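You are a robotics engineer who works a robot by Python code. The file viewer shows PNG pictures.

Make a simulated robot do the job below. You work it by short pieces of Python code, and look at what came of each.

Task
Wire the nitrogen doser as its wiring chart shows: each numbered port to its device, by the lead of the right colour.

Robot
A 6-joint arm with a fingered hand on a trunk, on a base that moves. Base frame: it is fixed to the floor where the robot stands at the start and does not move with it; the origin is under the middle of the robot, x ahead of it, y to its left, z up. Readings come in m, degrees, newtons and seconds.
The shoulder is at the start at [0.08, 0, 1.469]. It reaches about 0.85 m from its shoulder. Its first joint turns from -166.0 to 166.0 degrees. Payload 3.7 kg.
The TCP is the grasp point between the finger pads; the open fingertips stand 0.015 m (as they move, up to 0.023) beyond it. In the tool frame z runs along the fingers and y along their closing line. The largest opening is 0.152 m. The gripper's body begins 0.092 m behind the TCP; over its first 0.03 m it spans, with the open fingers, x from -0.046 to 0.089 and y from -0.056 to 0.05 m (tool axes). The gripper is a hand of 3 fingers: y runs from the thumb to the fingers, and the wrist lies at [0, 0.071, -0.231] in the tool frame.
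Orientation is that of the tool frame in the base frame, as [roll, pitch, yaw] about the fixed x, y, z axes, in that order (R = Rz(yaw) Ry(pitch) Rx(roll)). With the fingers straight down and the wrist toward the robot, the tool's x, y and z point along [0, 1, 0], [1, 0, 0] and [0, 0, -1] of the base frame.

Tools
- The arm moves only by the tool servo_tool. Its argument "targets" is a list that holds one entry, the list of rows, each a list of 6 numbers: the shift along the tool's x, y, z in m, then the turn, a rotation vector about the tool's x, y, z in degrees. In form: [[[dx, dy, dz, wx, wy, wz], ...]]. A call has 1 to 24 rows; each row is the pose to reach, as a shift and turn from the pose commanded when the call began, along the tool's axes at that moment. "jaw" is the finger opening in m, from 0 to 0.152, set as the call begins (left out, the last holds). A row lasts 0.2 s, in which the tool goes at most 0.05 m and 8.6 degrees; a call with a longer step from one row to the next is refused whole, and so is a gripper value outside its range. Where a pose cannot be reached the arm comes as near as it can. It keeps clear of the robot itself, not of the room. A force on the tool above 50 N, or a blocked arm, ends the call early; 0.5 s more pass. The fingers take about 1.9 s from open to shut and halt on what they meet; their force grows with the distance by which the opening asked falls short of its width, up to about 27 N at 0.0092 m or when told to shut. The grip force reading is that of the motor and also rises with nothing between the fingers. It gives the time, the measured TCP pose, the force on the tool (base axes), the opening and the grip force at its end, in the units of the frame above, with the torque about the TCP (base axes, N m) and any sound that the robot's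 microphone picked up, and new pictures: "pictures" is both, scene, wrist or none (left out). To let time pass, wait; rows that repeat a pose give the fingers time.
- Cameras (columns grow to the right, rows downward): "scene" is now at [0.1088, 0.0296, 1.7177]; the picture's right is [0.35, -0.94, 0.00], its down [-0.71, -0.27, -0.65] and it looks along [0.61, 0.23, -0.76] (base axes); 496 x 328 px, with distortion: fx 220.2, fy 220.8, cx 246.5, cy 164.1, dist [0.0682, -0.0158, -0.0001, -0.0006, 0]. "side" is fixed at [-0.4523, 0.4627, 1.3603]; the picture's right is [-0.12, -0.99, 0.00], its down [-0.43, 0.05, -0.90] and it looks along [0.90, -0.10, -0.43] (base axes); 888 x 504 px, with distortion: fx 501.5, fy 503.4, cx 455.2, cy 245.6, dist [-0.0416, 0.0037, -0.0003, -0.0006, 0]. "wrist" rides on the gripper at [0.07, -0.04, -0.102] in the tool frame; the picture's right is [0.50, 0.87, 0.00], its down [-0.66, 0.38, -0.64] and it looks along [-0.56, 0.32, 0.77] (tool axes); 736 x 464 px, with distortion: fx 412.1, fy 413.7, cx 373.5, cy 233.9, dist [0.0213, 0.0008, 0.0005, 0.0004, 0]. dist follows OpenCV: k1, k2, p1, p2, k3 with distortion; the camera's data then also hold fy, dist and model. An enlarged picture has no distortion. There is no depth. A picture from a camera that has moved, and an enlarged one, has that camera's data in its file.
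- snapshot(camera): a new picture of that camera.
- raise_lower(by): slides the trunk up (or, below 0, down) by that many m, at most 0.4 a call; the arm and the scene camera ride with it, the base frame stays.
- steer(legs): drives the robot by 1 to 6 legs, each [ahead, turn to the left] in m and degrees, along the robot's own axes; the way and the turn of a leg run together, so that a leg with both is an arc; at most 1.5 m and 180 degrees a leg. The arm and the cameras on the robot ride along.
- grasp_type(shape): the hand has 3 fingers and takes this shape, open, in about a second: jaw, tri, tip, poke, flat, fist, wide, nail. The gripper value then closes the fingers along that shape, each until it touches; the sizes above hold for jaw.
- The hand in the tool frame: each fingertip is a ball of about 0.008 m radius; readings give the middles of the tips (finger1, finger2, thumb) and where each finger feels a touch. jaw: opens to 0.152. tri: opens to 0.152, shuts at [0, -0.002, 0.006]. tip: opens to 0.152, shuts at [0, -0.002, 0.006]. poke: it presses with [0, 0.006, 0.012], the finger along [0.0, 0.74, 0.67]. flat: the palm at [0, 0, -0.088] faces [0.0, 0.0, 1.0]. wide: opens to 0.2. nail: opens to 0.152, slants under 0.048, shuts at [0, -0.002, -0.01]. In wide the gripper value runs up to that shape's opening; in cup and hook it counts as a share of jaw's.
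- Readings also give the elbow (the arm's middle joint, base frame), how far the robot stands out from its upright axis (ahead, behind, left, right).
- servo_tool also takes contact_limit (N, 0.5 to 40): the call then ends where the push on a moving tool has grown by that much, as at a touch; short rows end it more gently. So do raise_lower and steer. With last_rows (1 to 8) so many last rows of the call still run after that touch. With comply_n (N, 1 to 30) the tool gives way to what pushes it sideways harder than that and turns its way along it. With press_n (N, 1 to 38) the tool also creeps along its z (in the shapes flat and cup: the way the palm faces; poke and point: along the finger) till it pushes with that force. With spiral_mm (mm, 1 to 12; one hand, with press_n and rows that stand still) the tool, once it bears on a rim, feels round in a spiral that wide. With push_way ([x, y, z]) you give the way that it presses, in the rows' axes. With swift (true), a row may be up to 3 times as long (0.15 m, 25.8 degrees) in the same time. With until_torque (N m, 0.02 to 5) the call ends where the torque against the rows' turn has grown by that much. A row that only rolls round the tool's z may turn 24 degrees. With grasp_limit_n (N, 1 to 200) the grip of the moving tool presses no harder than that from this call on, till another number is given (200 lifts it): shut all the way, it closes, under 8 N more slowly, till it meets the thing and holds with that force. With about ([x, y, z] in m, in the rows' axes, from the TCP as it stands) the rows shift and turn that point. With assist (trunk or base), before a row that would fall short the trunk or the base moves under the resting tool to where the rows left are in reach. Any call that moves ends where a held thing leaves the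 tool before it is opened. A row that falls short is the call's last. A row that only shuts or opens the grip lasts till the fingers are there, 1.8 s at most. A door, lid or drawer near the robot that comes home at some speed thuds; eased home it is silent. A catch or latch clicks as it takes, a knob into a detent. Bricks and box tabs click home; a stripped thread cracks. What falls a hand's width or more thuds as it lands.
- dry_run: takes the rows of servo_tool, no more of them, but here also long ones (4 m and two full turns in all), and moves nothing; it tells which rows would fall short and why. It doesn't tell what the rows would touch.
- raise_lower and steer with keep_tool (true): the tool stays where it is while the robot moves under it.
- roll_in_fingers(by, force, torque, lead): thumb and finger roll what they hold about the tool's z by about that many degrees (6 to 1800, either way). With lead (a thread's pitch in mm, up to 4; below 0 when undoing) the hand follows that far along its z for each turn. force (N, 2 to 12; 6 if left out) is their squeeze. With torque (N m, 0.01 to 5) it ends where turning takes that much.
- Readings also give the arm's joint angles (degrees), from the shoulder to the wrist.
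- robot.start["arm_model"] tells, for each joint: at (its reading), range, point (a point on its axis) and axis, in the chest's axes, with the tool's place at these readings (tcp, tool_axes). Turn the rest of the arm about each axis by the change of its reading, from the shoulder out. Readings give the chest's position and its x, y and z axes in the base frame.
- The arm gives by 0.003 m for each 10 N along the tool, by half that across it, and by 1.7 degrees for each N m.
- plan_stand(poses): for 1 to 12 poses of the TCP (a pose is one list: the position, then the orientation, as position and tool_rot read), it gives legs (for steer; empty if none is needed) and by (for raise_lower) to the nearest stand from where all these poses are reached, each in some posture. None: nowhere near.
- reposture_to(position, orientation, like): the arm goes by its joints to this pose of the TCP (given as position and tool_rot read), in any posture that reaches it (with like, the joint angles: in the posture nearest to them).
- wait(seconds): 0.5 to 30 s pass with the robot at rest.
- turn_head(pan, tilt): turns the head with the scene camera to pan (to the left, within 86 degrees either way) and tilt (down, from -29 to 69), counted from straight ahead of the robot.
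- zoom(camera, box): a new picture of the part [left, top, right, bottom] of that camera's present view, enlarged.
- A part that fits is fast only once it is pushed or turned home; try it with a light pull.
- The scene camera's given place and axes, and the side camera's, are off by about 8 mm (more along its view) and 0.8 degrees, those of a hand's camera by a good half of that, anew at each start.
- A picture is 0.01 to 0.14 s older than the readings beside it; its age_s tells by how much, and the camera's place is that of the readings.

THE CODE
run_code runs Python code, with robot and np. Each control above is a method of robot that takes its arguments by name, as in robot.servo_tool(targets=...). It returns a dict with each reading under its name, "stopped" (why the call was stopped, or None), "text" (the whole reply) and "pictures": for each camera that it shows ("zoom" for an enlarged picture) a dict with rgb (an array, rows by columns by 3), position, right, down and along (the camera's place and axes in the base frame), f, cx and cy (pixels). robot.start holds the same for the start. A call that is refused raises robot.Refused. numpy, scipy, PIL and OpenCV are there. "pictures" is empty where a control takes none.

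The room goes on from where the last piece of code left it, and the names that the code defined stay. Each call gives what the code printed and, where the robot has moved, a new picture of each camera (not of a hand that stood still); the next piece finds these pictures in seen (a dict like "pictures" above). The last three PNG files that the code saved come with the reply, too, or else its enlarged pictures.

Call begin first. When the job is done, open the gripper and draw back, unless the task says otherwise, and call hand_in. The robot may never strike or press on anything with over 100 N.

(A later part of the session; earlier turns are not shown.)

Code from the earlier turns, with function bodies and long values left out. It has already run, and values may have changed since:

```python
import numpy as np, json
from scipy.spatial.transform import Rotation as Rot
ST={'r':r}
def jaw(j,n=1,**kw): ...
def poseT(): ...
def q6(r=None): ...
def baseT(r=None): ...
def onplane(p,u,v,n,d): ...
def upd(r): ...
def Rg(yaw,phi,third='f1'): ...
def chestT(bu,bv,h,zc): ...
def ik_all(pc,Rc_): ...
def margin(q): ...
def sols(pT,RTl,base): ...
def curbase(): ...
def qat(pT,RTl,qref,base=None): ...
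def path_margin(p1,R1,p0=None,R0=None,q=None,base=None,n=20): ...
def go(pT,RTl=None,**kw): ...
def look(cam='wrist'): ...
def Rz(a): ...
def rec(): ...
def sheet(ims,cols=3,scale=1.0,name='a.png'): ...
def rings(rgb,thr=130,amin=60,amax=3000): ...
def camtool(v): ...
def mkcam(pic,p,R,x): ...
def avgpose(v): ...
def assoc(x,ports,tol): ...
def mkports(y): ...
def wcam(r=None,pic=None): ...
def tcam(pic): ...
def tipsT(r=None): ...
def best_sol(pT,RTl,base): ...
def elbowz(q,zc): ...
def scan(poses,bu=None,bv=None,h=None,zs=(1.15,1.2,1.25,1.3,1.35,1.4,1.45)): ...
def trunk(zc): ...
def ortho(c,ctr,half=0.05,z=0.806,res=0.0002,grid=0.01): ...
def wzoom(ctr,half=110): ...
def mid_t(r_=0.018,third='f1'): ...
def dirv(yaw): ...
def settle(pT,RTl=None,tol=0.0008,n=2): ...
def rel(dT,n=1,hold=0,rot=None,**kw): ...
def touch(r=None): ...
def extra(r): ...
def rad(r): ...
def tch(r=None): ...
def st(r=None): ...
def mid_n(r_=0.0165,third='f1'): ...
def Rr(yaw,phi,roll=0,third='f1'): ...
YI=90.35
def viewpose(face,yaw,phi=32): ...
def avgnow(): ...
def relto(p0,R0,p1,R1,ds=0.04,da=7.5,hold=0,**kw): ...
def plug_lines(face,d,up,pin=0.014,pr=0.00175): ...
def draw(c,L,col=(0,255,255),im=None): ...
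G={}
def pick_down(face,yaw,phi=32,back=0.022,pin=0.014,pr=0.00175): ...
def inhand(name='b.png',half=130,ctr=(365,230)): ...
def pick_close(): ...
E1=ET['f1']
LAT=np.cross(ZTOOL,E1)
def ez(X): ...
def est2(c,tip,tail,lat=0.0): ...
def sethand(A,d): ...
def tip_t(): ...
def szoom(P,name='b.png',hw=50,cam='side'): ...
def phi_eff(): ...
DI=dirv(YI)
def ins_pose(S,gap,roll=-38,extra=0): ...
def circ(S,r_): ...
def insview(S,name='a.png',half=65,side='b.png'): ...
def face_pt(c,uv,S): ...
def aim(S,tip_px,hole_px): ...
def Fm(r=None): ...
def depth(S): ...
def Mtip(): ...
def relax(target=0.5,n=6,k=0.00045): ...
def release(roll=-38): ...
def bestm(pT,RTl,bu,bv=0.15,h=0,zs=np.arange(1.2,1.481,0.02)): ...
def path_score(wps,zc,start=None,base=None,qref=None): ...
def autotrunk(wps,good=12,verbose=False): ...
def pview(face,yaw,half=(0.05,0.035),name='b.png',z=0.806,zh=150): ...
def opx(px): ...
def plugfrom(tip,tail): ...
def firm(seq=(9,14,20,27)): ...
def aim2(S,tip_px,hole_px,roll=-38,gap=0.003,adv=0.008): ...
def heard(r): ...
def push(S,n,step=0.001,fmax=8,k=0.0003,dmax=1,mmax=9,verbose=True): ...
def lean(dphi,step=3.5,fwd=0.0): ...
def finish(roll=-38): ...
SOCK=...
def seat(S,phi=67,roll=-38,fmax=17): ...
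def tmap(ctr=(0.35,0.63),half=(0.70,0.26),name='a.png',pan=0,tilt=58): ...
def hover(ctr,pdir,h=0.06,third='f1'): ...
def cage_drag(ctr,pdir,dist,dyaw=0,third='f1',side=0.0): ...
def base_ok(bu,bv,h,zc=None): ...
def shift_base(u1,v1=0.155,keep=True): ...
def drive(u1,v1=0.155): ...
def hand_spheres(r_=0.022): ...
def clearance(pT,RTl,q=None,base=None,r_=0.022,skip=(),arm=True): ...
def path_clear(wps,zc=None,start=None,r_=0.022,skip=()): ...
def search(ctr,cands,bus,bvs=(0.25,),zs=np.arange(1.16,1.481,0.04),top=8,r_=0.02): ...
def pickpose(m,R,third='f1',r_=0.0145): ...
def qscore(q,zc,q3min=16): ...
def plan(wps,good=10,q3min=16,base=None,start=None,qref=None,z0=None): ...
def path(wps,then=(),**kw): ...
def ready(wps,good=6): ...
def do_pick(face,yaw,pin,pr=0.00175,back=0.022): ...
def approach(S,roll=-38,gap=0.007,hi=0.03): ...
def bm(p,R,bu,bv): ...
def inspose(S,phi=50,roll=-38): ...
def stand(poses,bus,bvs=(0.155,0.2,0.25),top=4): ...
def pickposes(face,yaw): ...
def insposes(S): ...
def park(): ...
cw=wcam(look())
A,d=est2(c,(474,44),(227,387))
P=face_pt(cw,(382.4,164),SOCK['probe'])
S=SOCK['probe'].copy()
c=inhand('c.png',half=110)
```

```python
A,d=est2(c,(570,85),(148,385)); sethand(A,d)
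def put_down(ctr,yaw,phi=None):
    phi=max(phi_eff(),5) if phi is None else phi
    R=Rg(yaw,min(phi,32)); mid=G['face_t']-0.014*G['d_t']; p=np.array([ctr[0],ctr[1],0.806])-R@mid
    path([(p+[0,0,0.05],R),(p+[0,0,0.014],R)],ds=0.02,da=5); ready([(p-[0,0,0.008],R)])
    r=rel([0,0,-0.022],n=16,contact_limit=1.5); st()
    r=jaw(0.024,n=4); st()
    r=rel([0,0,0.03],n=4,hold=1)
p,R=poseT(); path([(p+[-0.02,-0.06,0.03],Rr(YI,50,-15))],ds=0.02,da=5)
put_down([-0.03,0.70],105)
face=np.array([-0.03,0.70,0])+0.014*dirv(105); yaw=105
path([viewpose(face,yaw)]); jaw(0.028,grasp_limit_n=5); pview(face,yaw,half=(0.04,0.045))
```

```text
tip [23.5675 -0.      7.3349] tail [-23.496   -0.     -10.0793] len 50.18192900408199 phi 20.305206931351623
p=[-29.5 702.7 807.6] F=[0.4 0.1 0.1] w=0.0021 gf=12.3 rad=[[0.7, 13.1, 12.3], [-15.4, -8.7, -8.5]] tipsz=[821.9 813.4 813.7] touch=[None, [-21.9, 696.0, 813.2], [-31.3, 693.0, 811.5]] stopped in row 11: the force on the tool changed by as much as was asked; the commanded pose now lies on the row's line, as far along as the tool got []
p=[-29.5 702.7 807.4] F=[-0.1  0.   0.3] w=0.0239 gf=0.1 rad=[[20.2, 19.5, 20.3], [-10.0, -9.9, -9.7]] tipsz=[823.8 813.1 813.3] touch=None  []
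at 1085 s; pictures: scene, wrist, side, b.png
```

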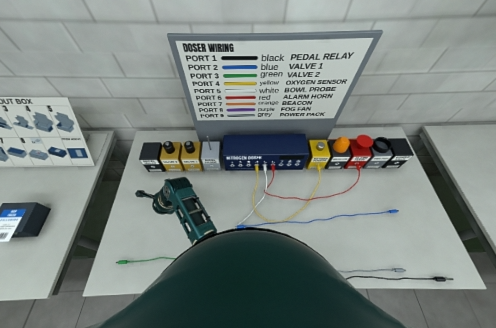

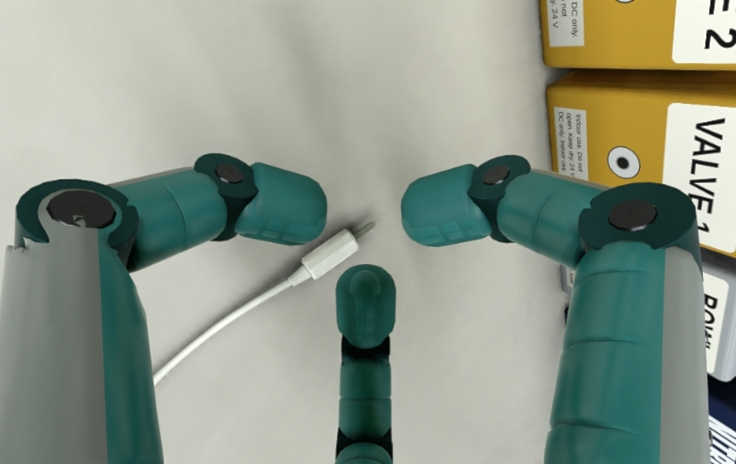

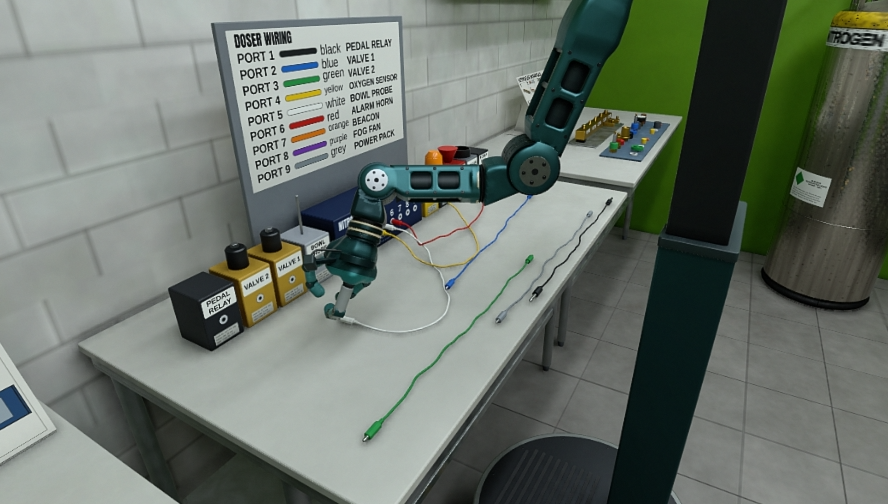

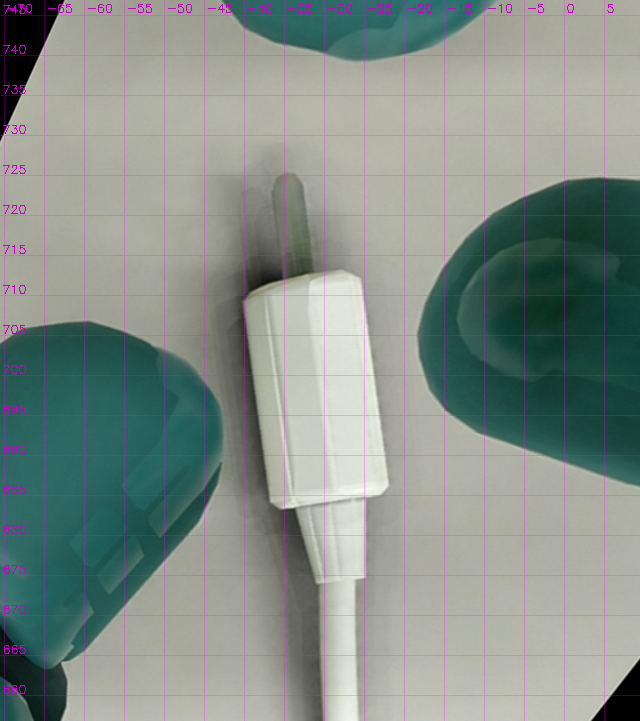

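```python
face,yaw,pin=plugfrom((286,173),(340,580))
do_pick(face,yaw,0.0133,back=0.0215)
p,R=poseT(); path([(p+[0,0,0.05],R),([0.04,0.76,0.90],Rr(YI,50,-25))],ds=0.02,da=5)
c=inhand('c.png')
```

```text
face [-0.033   0.7121  0.    ] yaw 97.55775569977004 pin 0.013320835193905416
p=[-31.  703.6 806.9] F=[-0.  -0.3  3.6] w=0.0277 gf=0.1 rad=[[22.4, 22.8, 22.3], [-10.1, -10.5, -10.1]] tipsz=[827.3 809.8 809.8] touch=[None, [10.5, 682.8, 799.6], [-65.3, 670.6, 799.8]]  []
planned face [-0.033   0.7121] centred face [-0.0321  0.7131] tips z [0.8273 0.8098 0.8098]
p=[-30.3 705.5 803.5] F=[ 0.5 -0.5  4.3] w=0.0136 gf=5.0 rad=[[12.7, 14.6, 15.6], [-10.7, -11.4, -10.3]] tipsz=[819.3 809.3 808.2] touch=[[-31.9, 709.8, 810.3], [-24.2, 696.4, 803.2], [-33.8, 693.7, 804.3]]  []
p=[-30.5 703.3 818.5] F=[ 0.1 -0.   0.2] w=0.013 gf=3.3 rad=[[12.7, 14.6, 14.1], [-10.7, -10.5, -9.9]] tipsz=[834.3 823.4 823.1] touch=[[-32.5, 707.4, 825.3], [-24.6, 694.6, 817.9], [-34.6, 692.7, 819.2]]  []
p=[-31.  704.5 821.1] F=[-0.1 -0.3  0. ] w=0.0109 gf=18.8 rad=[[12.6, 13.9, 14.1], [-10.2, -10.2, -9.9]] tipsz=[836.4 826.2 825.7] touch=[[-33.0, 707.6, 826.8], [-24.6, 696.1, 820.0], [-34.5, 694.4, 820.4]]  []
at 1102 s; pictures: scene, wrist, side, a.png, b.png, c.png
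```

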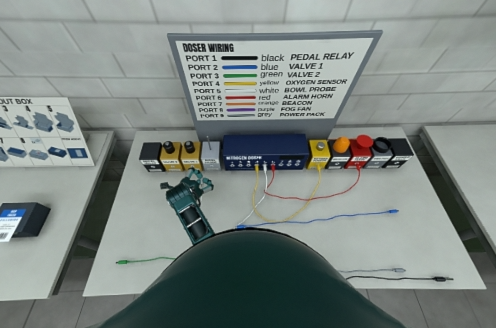

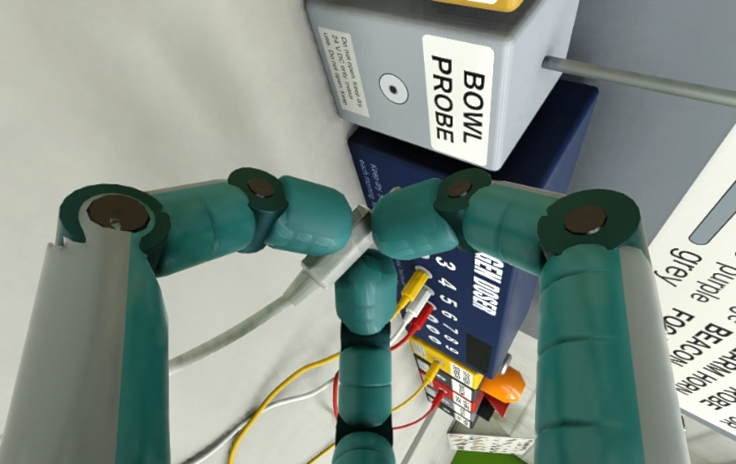

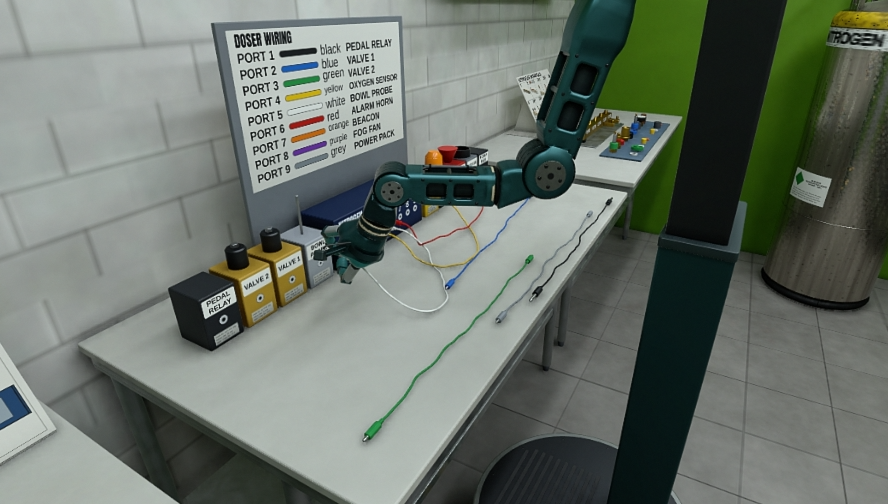

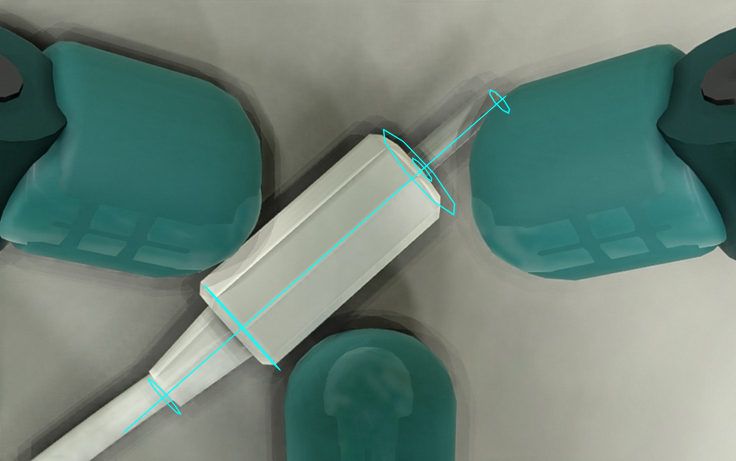

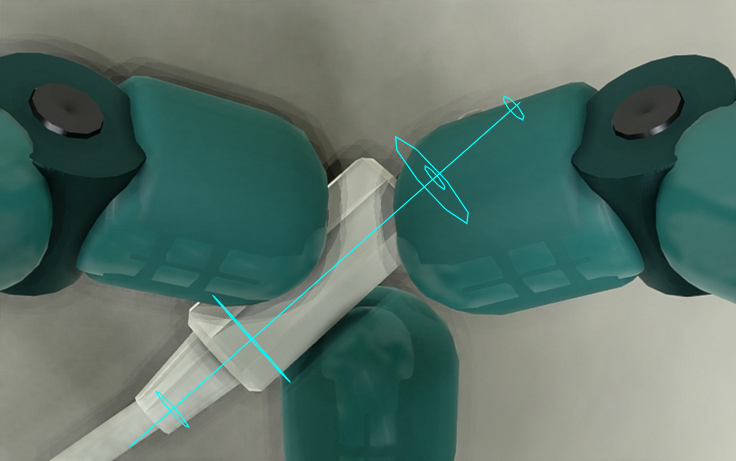

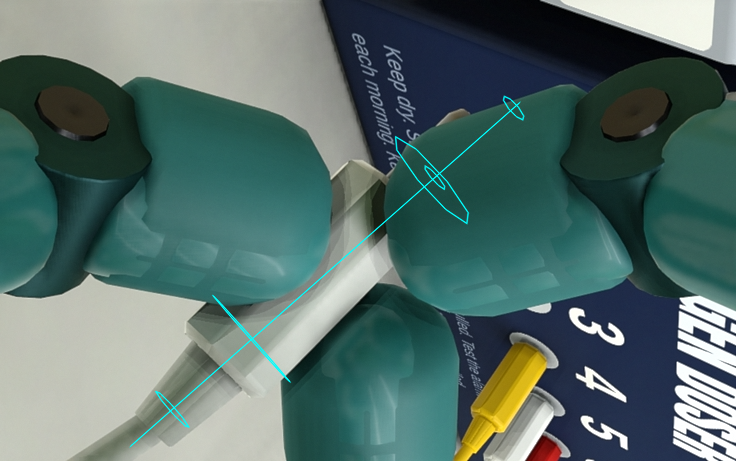

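```python
A,d=est2(c,(462,110),(150,422)); sethand(A,d)
put_down([-0.03,0.70],105)
face=np.array([-0.03,0.70,0])+0.014*dirv(105); yaw=105
path([viewpose(face,yaw)]); jaw(0.028,grasp_limit_n=5); pview(face,yaw,half=(0.04,0.045))
```

```text
tip [13.9116  0.     13.8493] tail [-26.2488  -0.     -17.8943] len 51.19096646207063 phi 38.3235468540928
p=[-30.4 706.6 806.7] F=[-0.3  0.4  0.6] w=0.0106 gf=20.5 rad=[[11.9, 13.7, 14.1], [-10.6, -11.1, -9.9]] tipsz=[822.  812.5 811.4] touch=[[-33.0, 709.6, 812.5], [-23.6, 699.2, 806.2], [-33.3, 696.2, 805.5]] stopped in row 12: the force on the tool changed by as much as was asked; the commanded pose now lies on the row's line, as far along as the tool got []
p=[-30.5 706.6 806.9] F=[ 0.  -0.1  0.4] w=0.0247 gf=0.0 rad=[[19.8, 19.8, 21.1], [-10.6, -9.9, -9.5]] tipsz=[826.3 809.9 809.1] touch=[None, [11.1, 691.3, 799.6], None]  []
at 1112 s; pictures: scene, wrist, side, b.png
```

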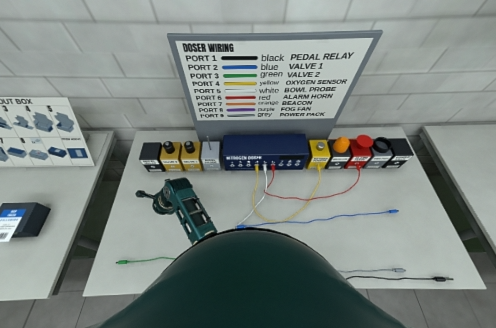

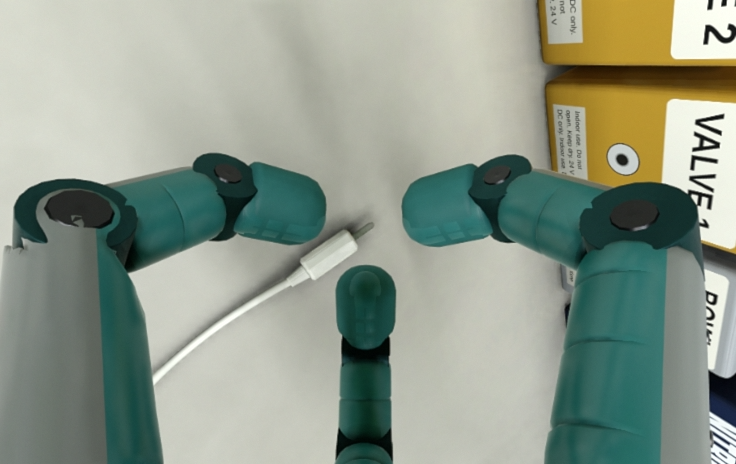

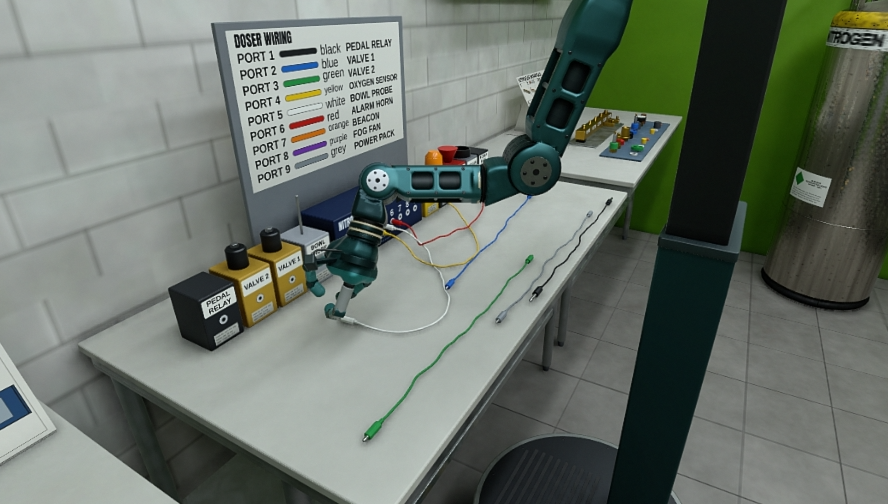

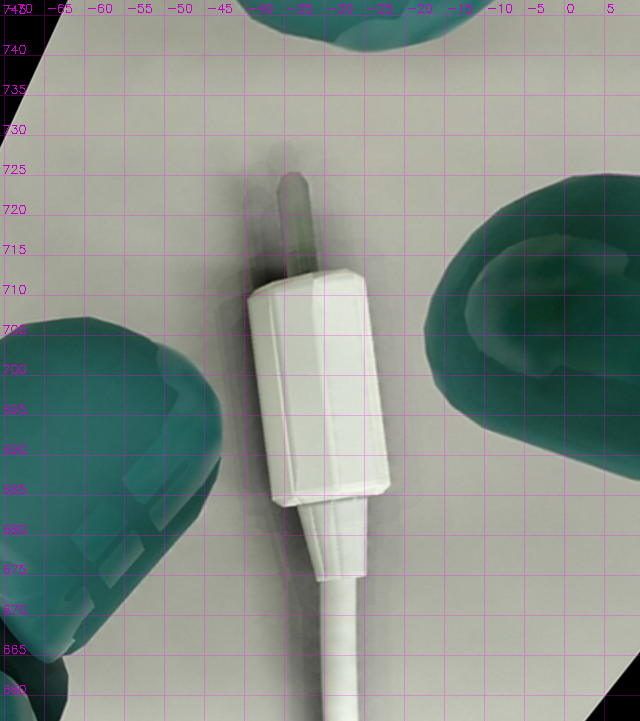

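```python
face,yaw,pin=plugfrom((291,172),(341,578))
def do_pick(face,yaw,pin,pr=0.00175,back=0.0225,slide=0.002):
    bu,bv,_=baseT(); away=np.array([face[0]-bu,face[1]-bv-0.08,0]); away/=np.linalg.norm(away)
    face=np.array([face[0],face[1],0])-slide*away
    R=Rg(yaw,32); m=np.array([face[0],face[1],0.824])-back*dirv(yaw); tcp=m-R@mid_n(0.0145)
    path([(tcp+[0,0,0.022],R)])
    ready([(tcp+[0,0,0.015],R),(tcp-[0,0,0.02],R)]); look()
    pick_down(face,yaw,pin=pin,pr=pr,back=back)
    if tipsT()[1:,2].max()>0.8125: raise RuntimeError('fingers are not down on the table')
    pick_close()
    t=ST['r'].get('touch')
    if not t or t[1] is None or t[2] is None: raise RuntimeError('no hold')
    firm()
do_pick(face,yaw,0.0133,back=0.023)
p,R=poseT(); path([(p+[0,0,0.05],R),([0.04,0.76,0.90],Rr(YI,50,-25))],ds=0.02,da=5)
c=inhand('c.png')
```

```text
face [-0.0325  0.7124  0.    ] yaw 97.0207791452012 pin 0.01313340395475357
p=[-31.6 700.7 806.5] F=[0.3 0.9 3.2] w=0.0281 gf=0.0 rad=[[22.1, 22.1, 21.5], [-10.4, -9.2, -10.1]] tipsz=[827.  808.3 809.1] touch=[None, [10.3, 679.4, 799.7], [-66.7, 668.0, 799.2]]  []
planned face [-0.0315  0.7107] centred face [-0.0334  0.711 ] tips z [0.827  0.8083 0.8091]
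p=[-31.8 700.4 805.4] F=[ 1.8 -0.8  7.6] w=0.0121 gf=5.3 rad=[[10.3, 15.3, 14.6], [-12.8, -10.5, -10.4]] tipsz=[821.7 810.4 810.4] touch=[[-30.9, 701.3, 811.7], [3.5, 680.4, 799.7], [-36.1, 689.4, 807.1]]  []
p=[-32.  699.6 819. ] F=[ 0.6  0.6 -0.3] w=0.0117 gf=3.0 rad=[[11.6, 14.9, 14.6], [-11.2, -10.0, -10.4]] tipsz=[834.7 823.  824. ] touch=[[-32.8, 703.6, 825.9], [-24.8, 690.3, 819.5], [-36.3, 689.0, 819.8]]  []
p=[-32.  700.6 821.5] F=[ 0.  -0.1 -0.2] w=0.0097 gf=19.2 rad=[[9.9, 14.9, 12.6], [-11.1, -10.0, -9.9]] tipsz=[836.2 825.5 826.3] touch=[[-31.4, 701.5, 826.7], [-25.1, 692.6, 820.4], [-36.8, 691.5, 822.5]]  []
at 1129 s; pictures: scene, wrist, side, a.png, b.png, c.png
```

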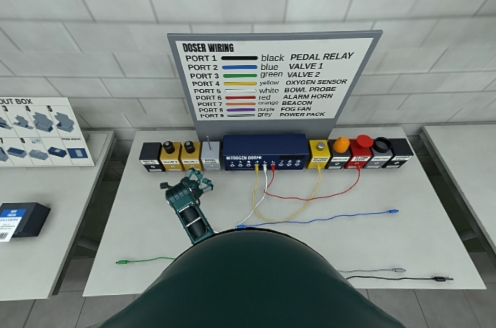

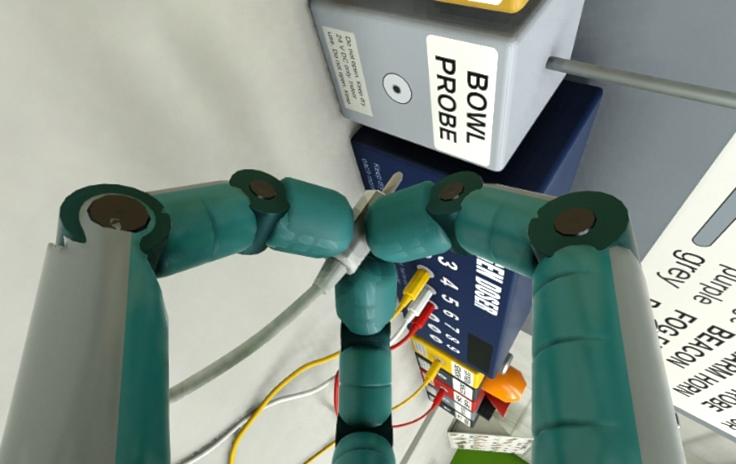

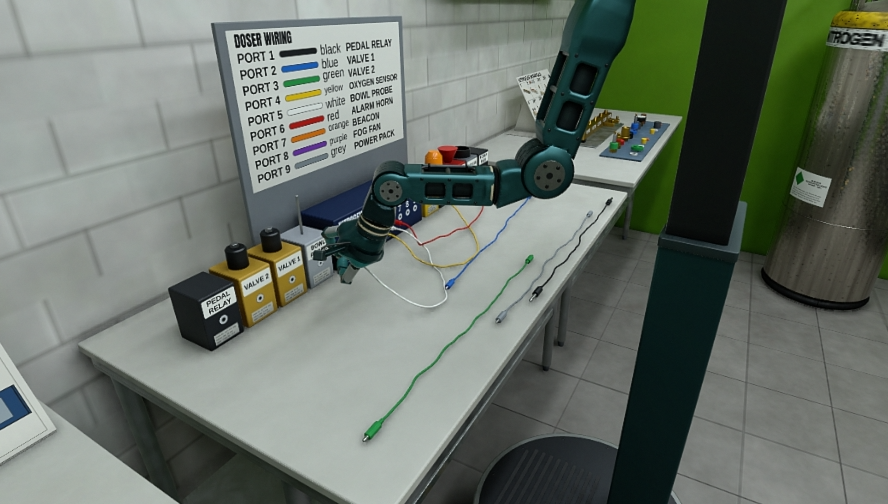

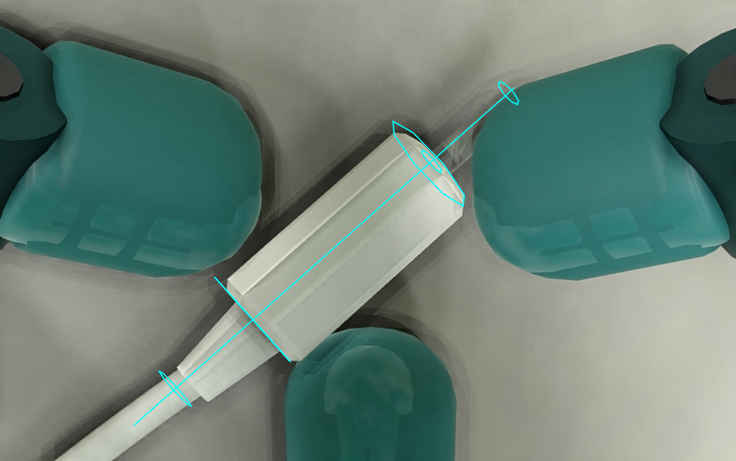

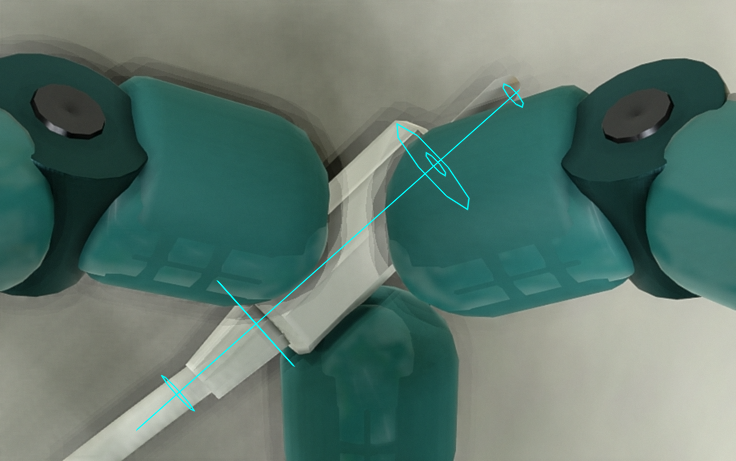

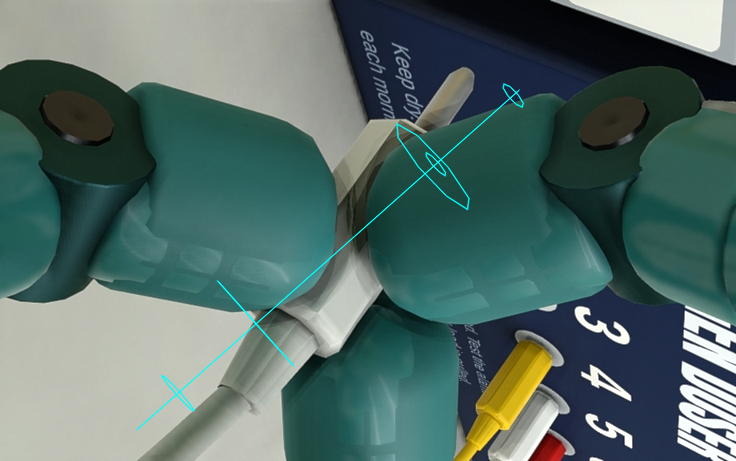

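```python
from scipy.optimize import brentq
def est3(c,tip,tail,L=None,w=0.7):
    L=L or 0.038+G['pin']; tp=np.array(ST['r']['fingertips']); l0=0.5*(tp[1]+tp[2])@LAT*0.5
    s=(G['pin']+G['back'])/L
    def AB(k): return onplane(c,*tip,LAT,l0+k*s),onplane(c,*tail,LAT,l0-k*(1-s))
    f=lambda k:np.linalg.norm(np.subtract(*AB(k)))-L
    A0,B0=AB(0); ks=np.linspace(-0.014,0.014,57); k=ks[np.argmin([abs(f(x)) for x in ks])]
    A,B=AB(k*w); d=(A-B)/np.linalg.norm(A-B)
    print('len0',round(np.linalg.norm(A0-B0)*1000,1),'skew',round(np.degrees(np.arcsin(k/L)),1),'tip',(ez(A)*1000).round(1),'tail',(ez(B)*1000).round(1),'phi',np.degrees(np.arctan2(d[2],d@E1)).round(1))
    G['lat']=float(A@LAT); sethand(A,d); return A,d
def Rins(roll=-38,extra=0):
    R=Rr(YI,phi_eff()+extra,roll); d=Rr(YI,phi_eff(),roll)@G['d_t']; w=np.cross(d,DI)
    return Rot.from_rotvec(w/np.linalg.norm(w)*np.arcsin(np.linalg.norm(w))).as_matrix()@R if np.linalg.norm(w)>1e-6 else R
def ins_pose(S,gap,roll=-38,extra=0):
    R=Rins(roll,extra); return np.array(S)-gap*DI-R@tip_t(),R
def touch_in(S,dmax=None):
    dmax=dmax or G['pin']-0.005
    adv=dmax-depth(S)
    if adv>0.0006: r=rel(adv*DI,n=int(min(24,max(2,adv/0.0005))),contact_limit=1.8)
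    r=upd(robot.wait(seconds=0.5)); print('F',Fm().round(1),'depth',(depth(S)*1000).round(1))
    insview(S,side=None,half=62)
def retip(A):
    old=tip_t(); piv=old-(G['pin']+G['back'])*G['d_t']; d=(A-piv)/np.linalg.norm(A-piv); sethand(A,d); G['lat']=float(A@LAT)
def aim2(S,tip_px,hole_px,roll=-38,gap=0.003):
    p,R=avgnow(); retip(onplane(G['ct'],*tip_px,LAT,G.get('lat',0.0)))
    H=face_pt(G['cz'],hole_px,S); G['H']=H; A=tip_t()
    print('hole',(H*1000).round(1),'tip->hole',((H-(p+R@A))*1000).round(1),'phi',phi_eff().round(1))
    R1=Rins(roll); relto(p,R,H-gap*DI-R1@A,R1,hold=1); touch_in(S)
def fix(S,tip_px,hole_px,roll=-38):
    """the tip rests on the face: read its place there, and try again"""
    p,R=avgnow(); P=face_pt(G['cz'],tip_px,S); H=face_pt(G['cz'],hole_px,S); G['H']=H
    retip(R.T@(P-p)); print('miss',((H-P)*1000).round(1),'lat',round(G['lat']*1000,1))
    rel(-0.003*DI,n=2,hold=1); look(); p,R=avgnow(); R1=Rins(roll); relto(p,R,H-0.002*DI-R1@tip_t(),R1,hold=1); touch_in(S)
est3(c,(470,69),(236,401))
S=SOCK['probe'].copy(); approach(S)
```

```text
len0 51.6 skew -0.6 tip [15.5 -0.2 21.6] tail [-14.6   0.2 -19.9] phi 54.1
p=[ 65.3 818.9 848.1] F=[ 0.7 -1.   0. ] w=0.0095 gf=19.1 rad=[[10.2, 13.7, 13.6], [-10.2, -11.3, -11.0]] tipsz=[859.5 856.6 841.7] touch=[[61.6, 819.0, 851.8], [71.0, 811.2, 849.8], [61.9, 809.6, 843.0]]  []
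tip-socket mm [ 0.1 -7.9 -1. ]
at 1134 s; pictures: scene, wrist, side, a.png
```

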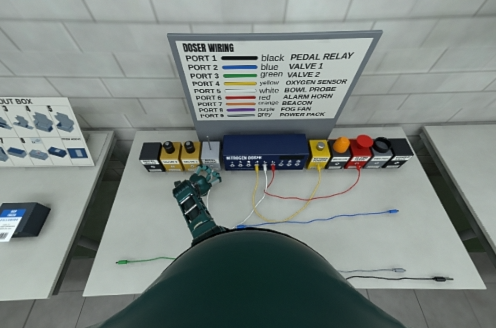

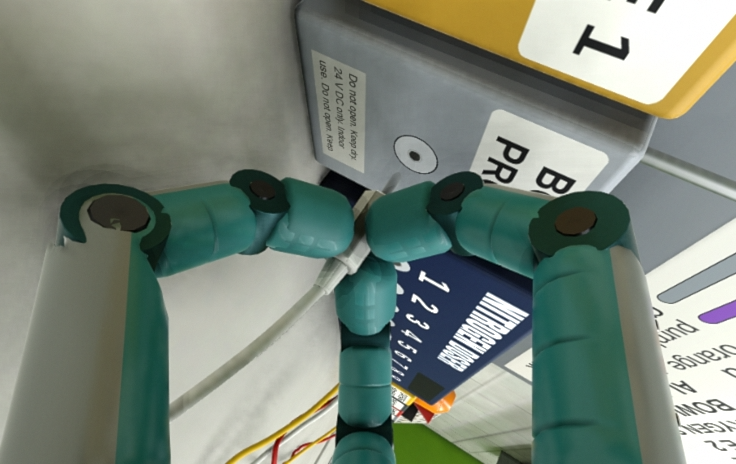

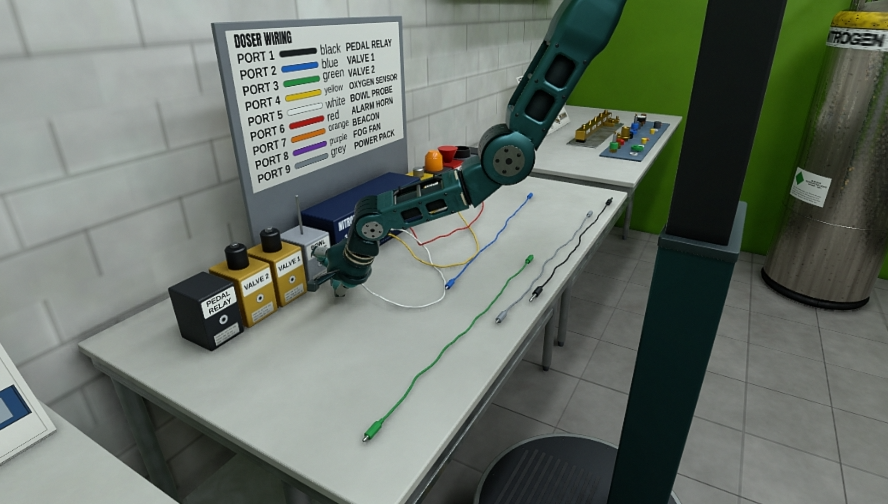

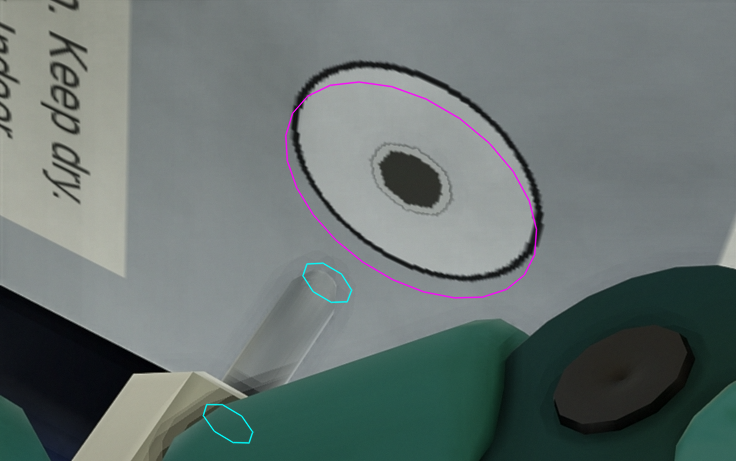

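```python
aim2(S,(326,273),(411,179))
```

```text
hole [ 64.1 852.5 849.7] tip->hole [-1.9  8.   1.5] phi 55.1
F [-0.3  0.1  0.7] depth 3.8
tip-socket mm [-1.7  2.5 -0.7]
at 1140 s; pictures: scene, wrist, side, a.png
```

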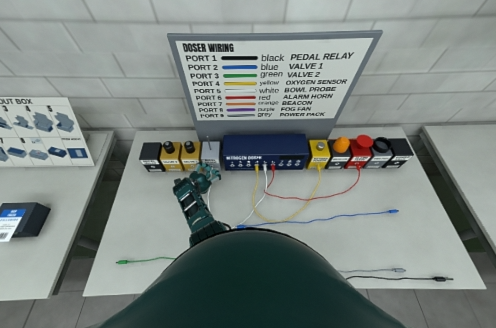

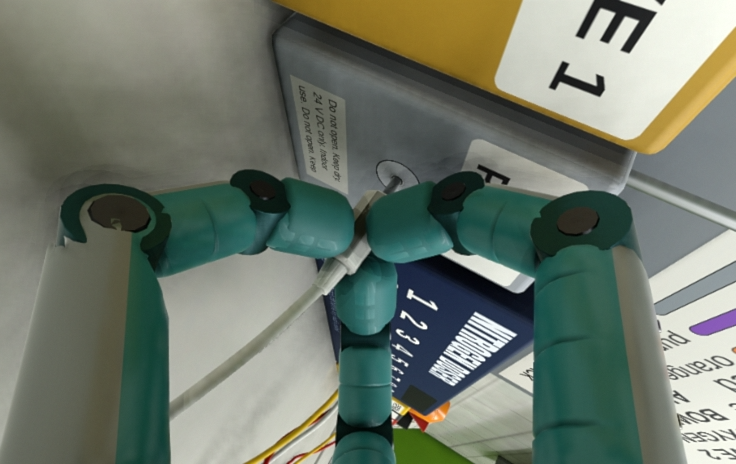

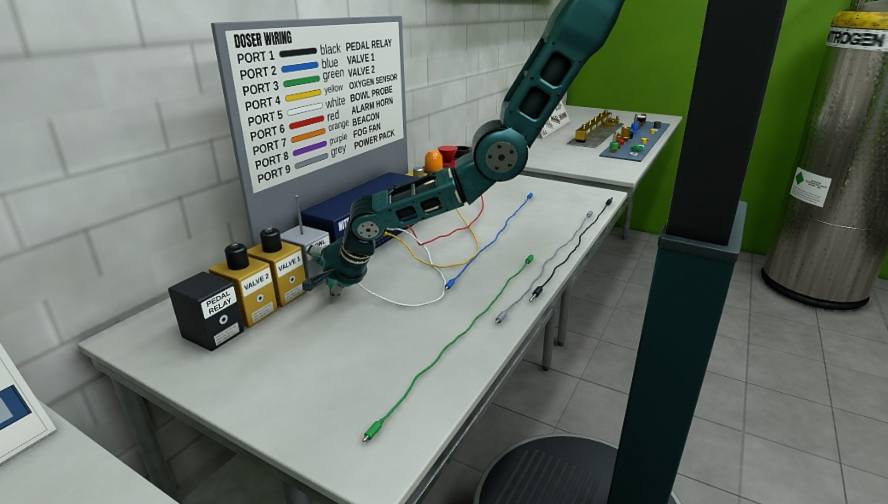

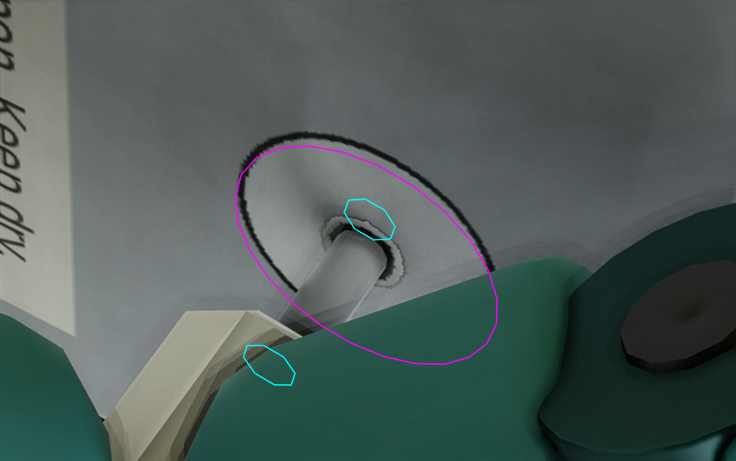

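```python
st(); push(S,8,fmax=5.5,dmax=G['pin']-0.005,mmax=0.12); st(); insview(S,side=None,half=62)
```

```text
p=[ 63.2 829.8 849.4] F=[-0.2  0.   0.8] w=0.0098 gf=19.4 rad=[[11.0, 14.3, 13.6], [-10.5, -11.1, -11.0]] tipsz=[861.4 857.4 843. ] touch=[[59.5, 829.3, 853.7], [69.7, 821.6, 850.9], [59.6, 819.8, 845.2]]  []
d3.8 F[-0.2 -1.7  0.6] M0.03  | d3.8 F[-0.1 -2.9  0.4] M0.02  | d3.9 F[ 0.1 -2.9  0.3] M0.06  | d4.3 F[-0.2 -3.7  0.5] M0.01  | d6.2 F[-0.9 -2.8 -0.2] M0.01  | d6.4 F[-0.5 -3.  -0.3] M0.04  | d6.0 F[-1.2 -4.  -0.1] M0.03  | d6.5 F[-0.3 -5.7  0.6] M0.04 
push -> force
p=[ 62.4 832.5 851.5] F=[-0.3 -5.7  0.6] w=0.0094 gf=26.9 rad=[[11.0, 14.3, 13.6], [-10.5, -11.1, -11.0]] tipsz=[863.4 859.5 845. ] touch=[[58.2, 831.6, 856.2], [68.3, 825.4, 854.0], [58.8, 824.0, 847.0]]  []
tip-socket mm [-2.2  6.3  1.2]
at 1151 s; pictures: scene, wrist, side, a.png
```

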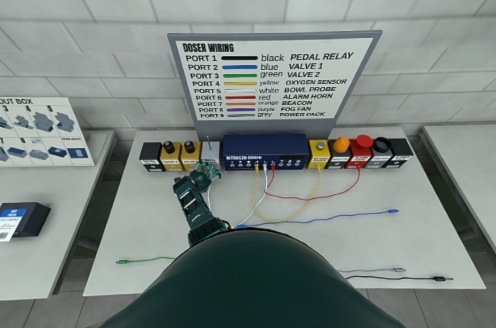

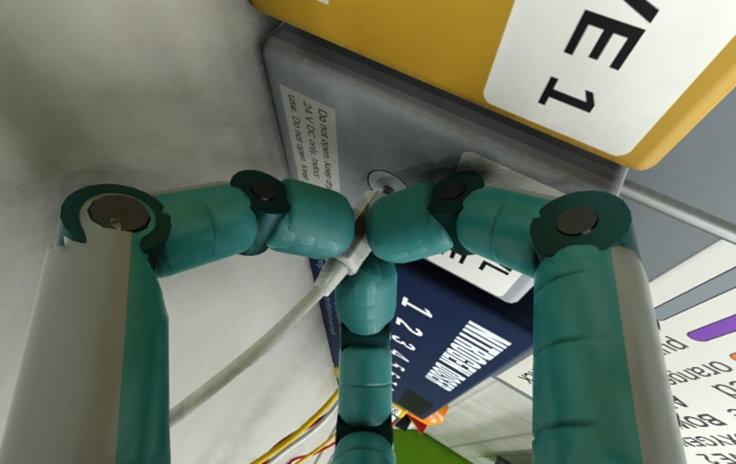

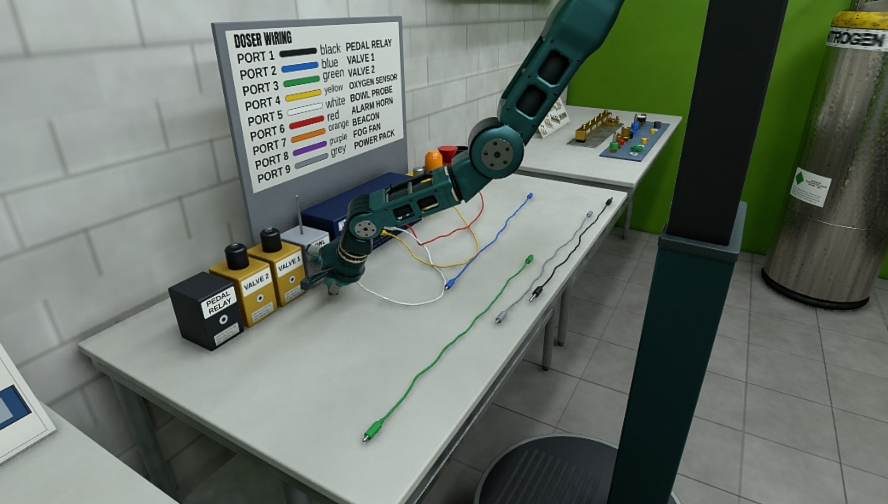

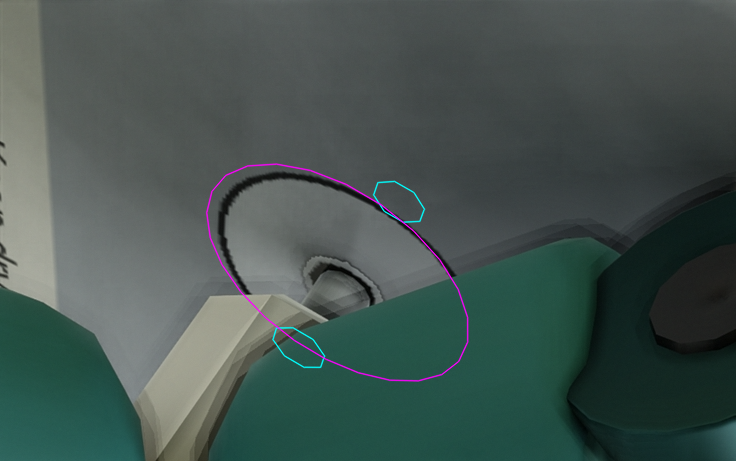

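```python
def seat(S,phi=67,roll=-38,fmax=17,pre=True,over=0.008):
    if pre and depth(S)<G['pin']-0.0065: push(S,8,fmax=7,dmax=G['pin']-0.0058,mmax=0.12)
    lean(phi-phi_eff())
    res=push(S,22,fmax=fmax,k=0.00012,dmax=G['pin']+over)
    if res=='heard' and 'snap' in ' '.join(heard(ST['r'])): finish(roll)
    else: insview(S,side=None)
    return res
seat(S)
```

```text
d9.0 F[-0.5 -5.6  0.5] M0.03 
push -> depth
lean F[-0.1 -5.7 -1.2]  | F[ 0.8 -4.1 -1.6]  | F[ 1.  -4.3 -1. ]  | F[ 1.2 -3.6 -1.6]  phi 67.0
d9.8 F[ 2.3 -5.2 -0.6] M0.03  | d10.0 F[ 1.6 -6.7 -0.4] M0.03  | d10.1 F[ 0.8 -8.4 -1.3] M0.03  | d11.0 F[ 0.6 -8.7 -0.7] M0.04  | d11.0 F[ 0.1 -8.7 -0.8] M0.03  | d11.2 F[  0.8 -10.2   0.1] M0.06  | d10.7 F[  1.  -11.7   0.9] M0.01  | d14.1 F[ 0.8 -9.2 -0.1] M0.02 heard: snap
push -> heard
relaxed F [ 0.1  0.7 -0.3] M [-0.   -0.06  0.  ] d 13.7
p=[ 64.2 837.7 851.8] F=[-0.1  0.4  0.2] w=0.0185 gf=0.0 rad=[[16.6, 17.8, 17.6], [-11.0, -10.3, -9.5]] tipsz=[867.2 858.2 838.8] touch=None  []
p=[ 62.6 832.5 851.1] F=[-0.7  0.5  1. ] w=0.0185 gf=0.1 rad=[[18.1, 17.8, 17.6], [-9.9, -10.3, -9.7]] tipsz=[867.8 857.4 838.4] touch=None  []
p=[ 56.1 821.4 860.9] F=[ 0.5 -0.2  0.6] w=0.0259 gf=0.1 rad=[[20.9, 20.7, 21.3], [-10.3, -9.3, -9.8]] tipsz=[879.3 866.9 845. ] touch=None  []
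p=[ 43.6 810.2 896.3] F=[ 0.2  0.6 -0.2] w=0.0259 gf=0.0 rad=[[20.9, 20.7, 21.3], [-10.3, -9.3, -9.8]] tipsz=[914.7 902.3 880.4] touch=None  []
at 1179 s; pictures: scene, wrist, side, a.png
```

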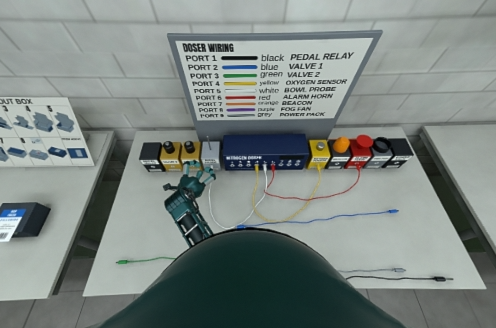

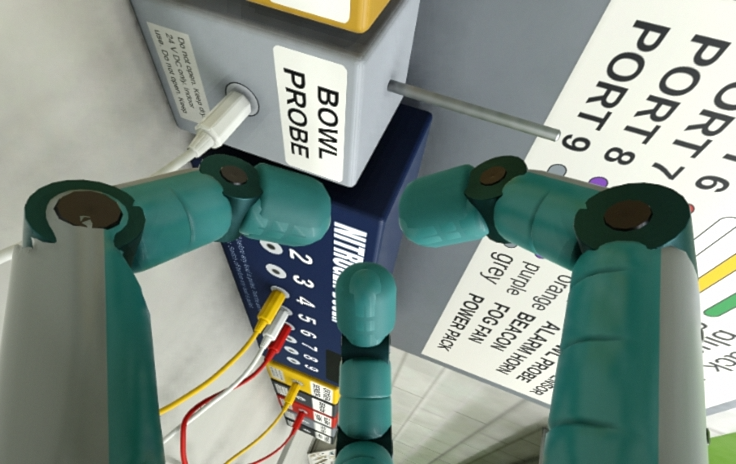

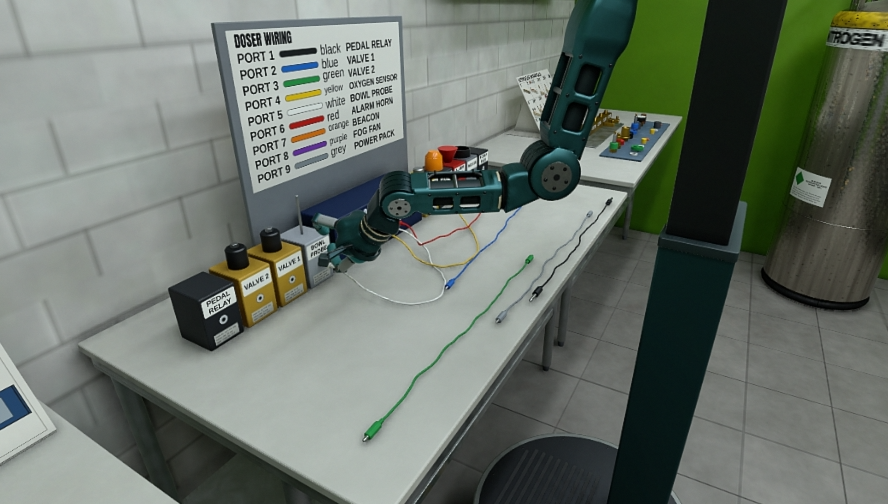

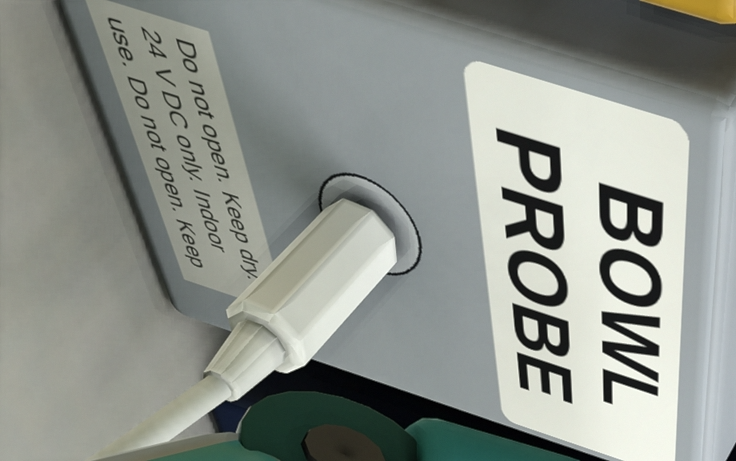

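```python
face=np.array([-0.244,0.482,0]); yaw=180
print([round(bm(p,R,*baseT()[:2])) for p,R in pickposes(face,yaw)+insposes(SOCK['v2'])])
vp=viewpose(face,yaw)
path([([-0.05,0.68,0.98],Rg(125,40)),(vp[0]+[0,0,0.04],vp[1]),vp])
jaw(0.028,grasp_limit_n=5); pview(face,yaw); print(q6(),curbase()[0])
```

```text
[27, 24, 36, 44]
[-64.   19.4  68.1  33.9 -95.9  24.1] [0.2122 0.2398 1.4406]
at 1184 s; pictures: scene, wrist, side, b.png
```

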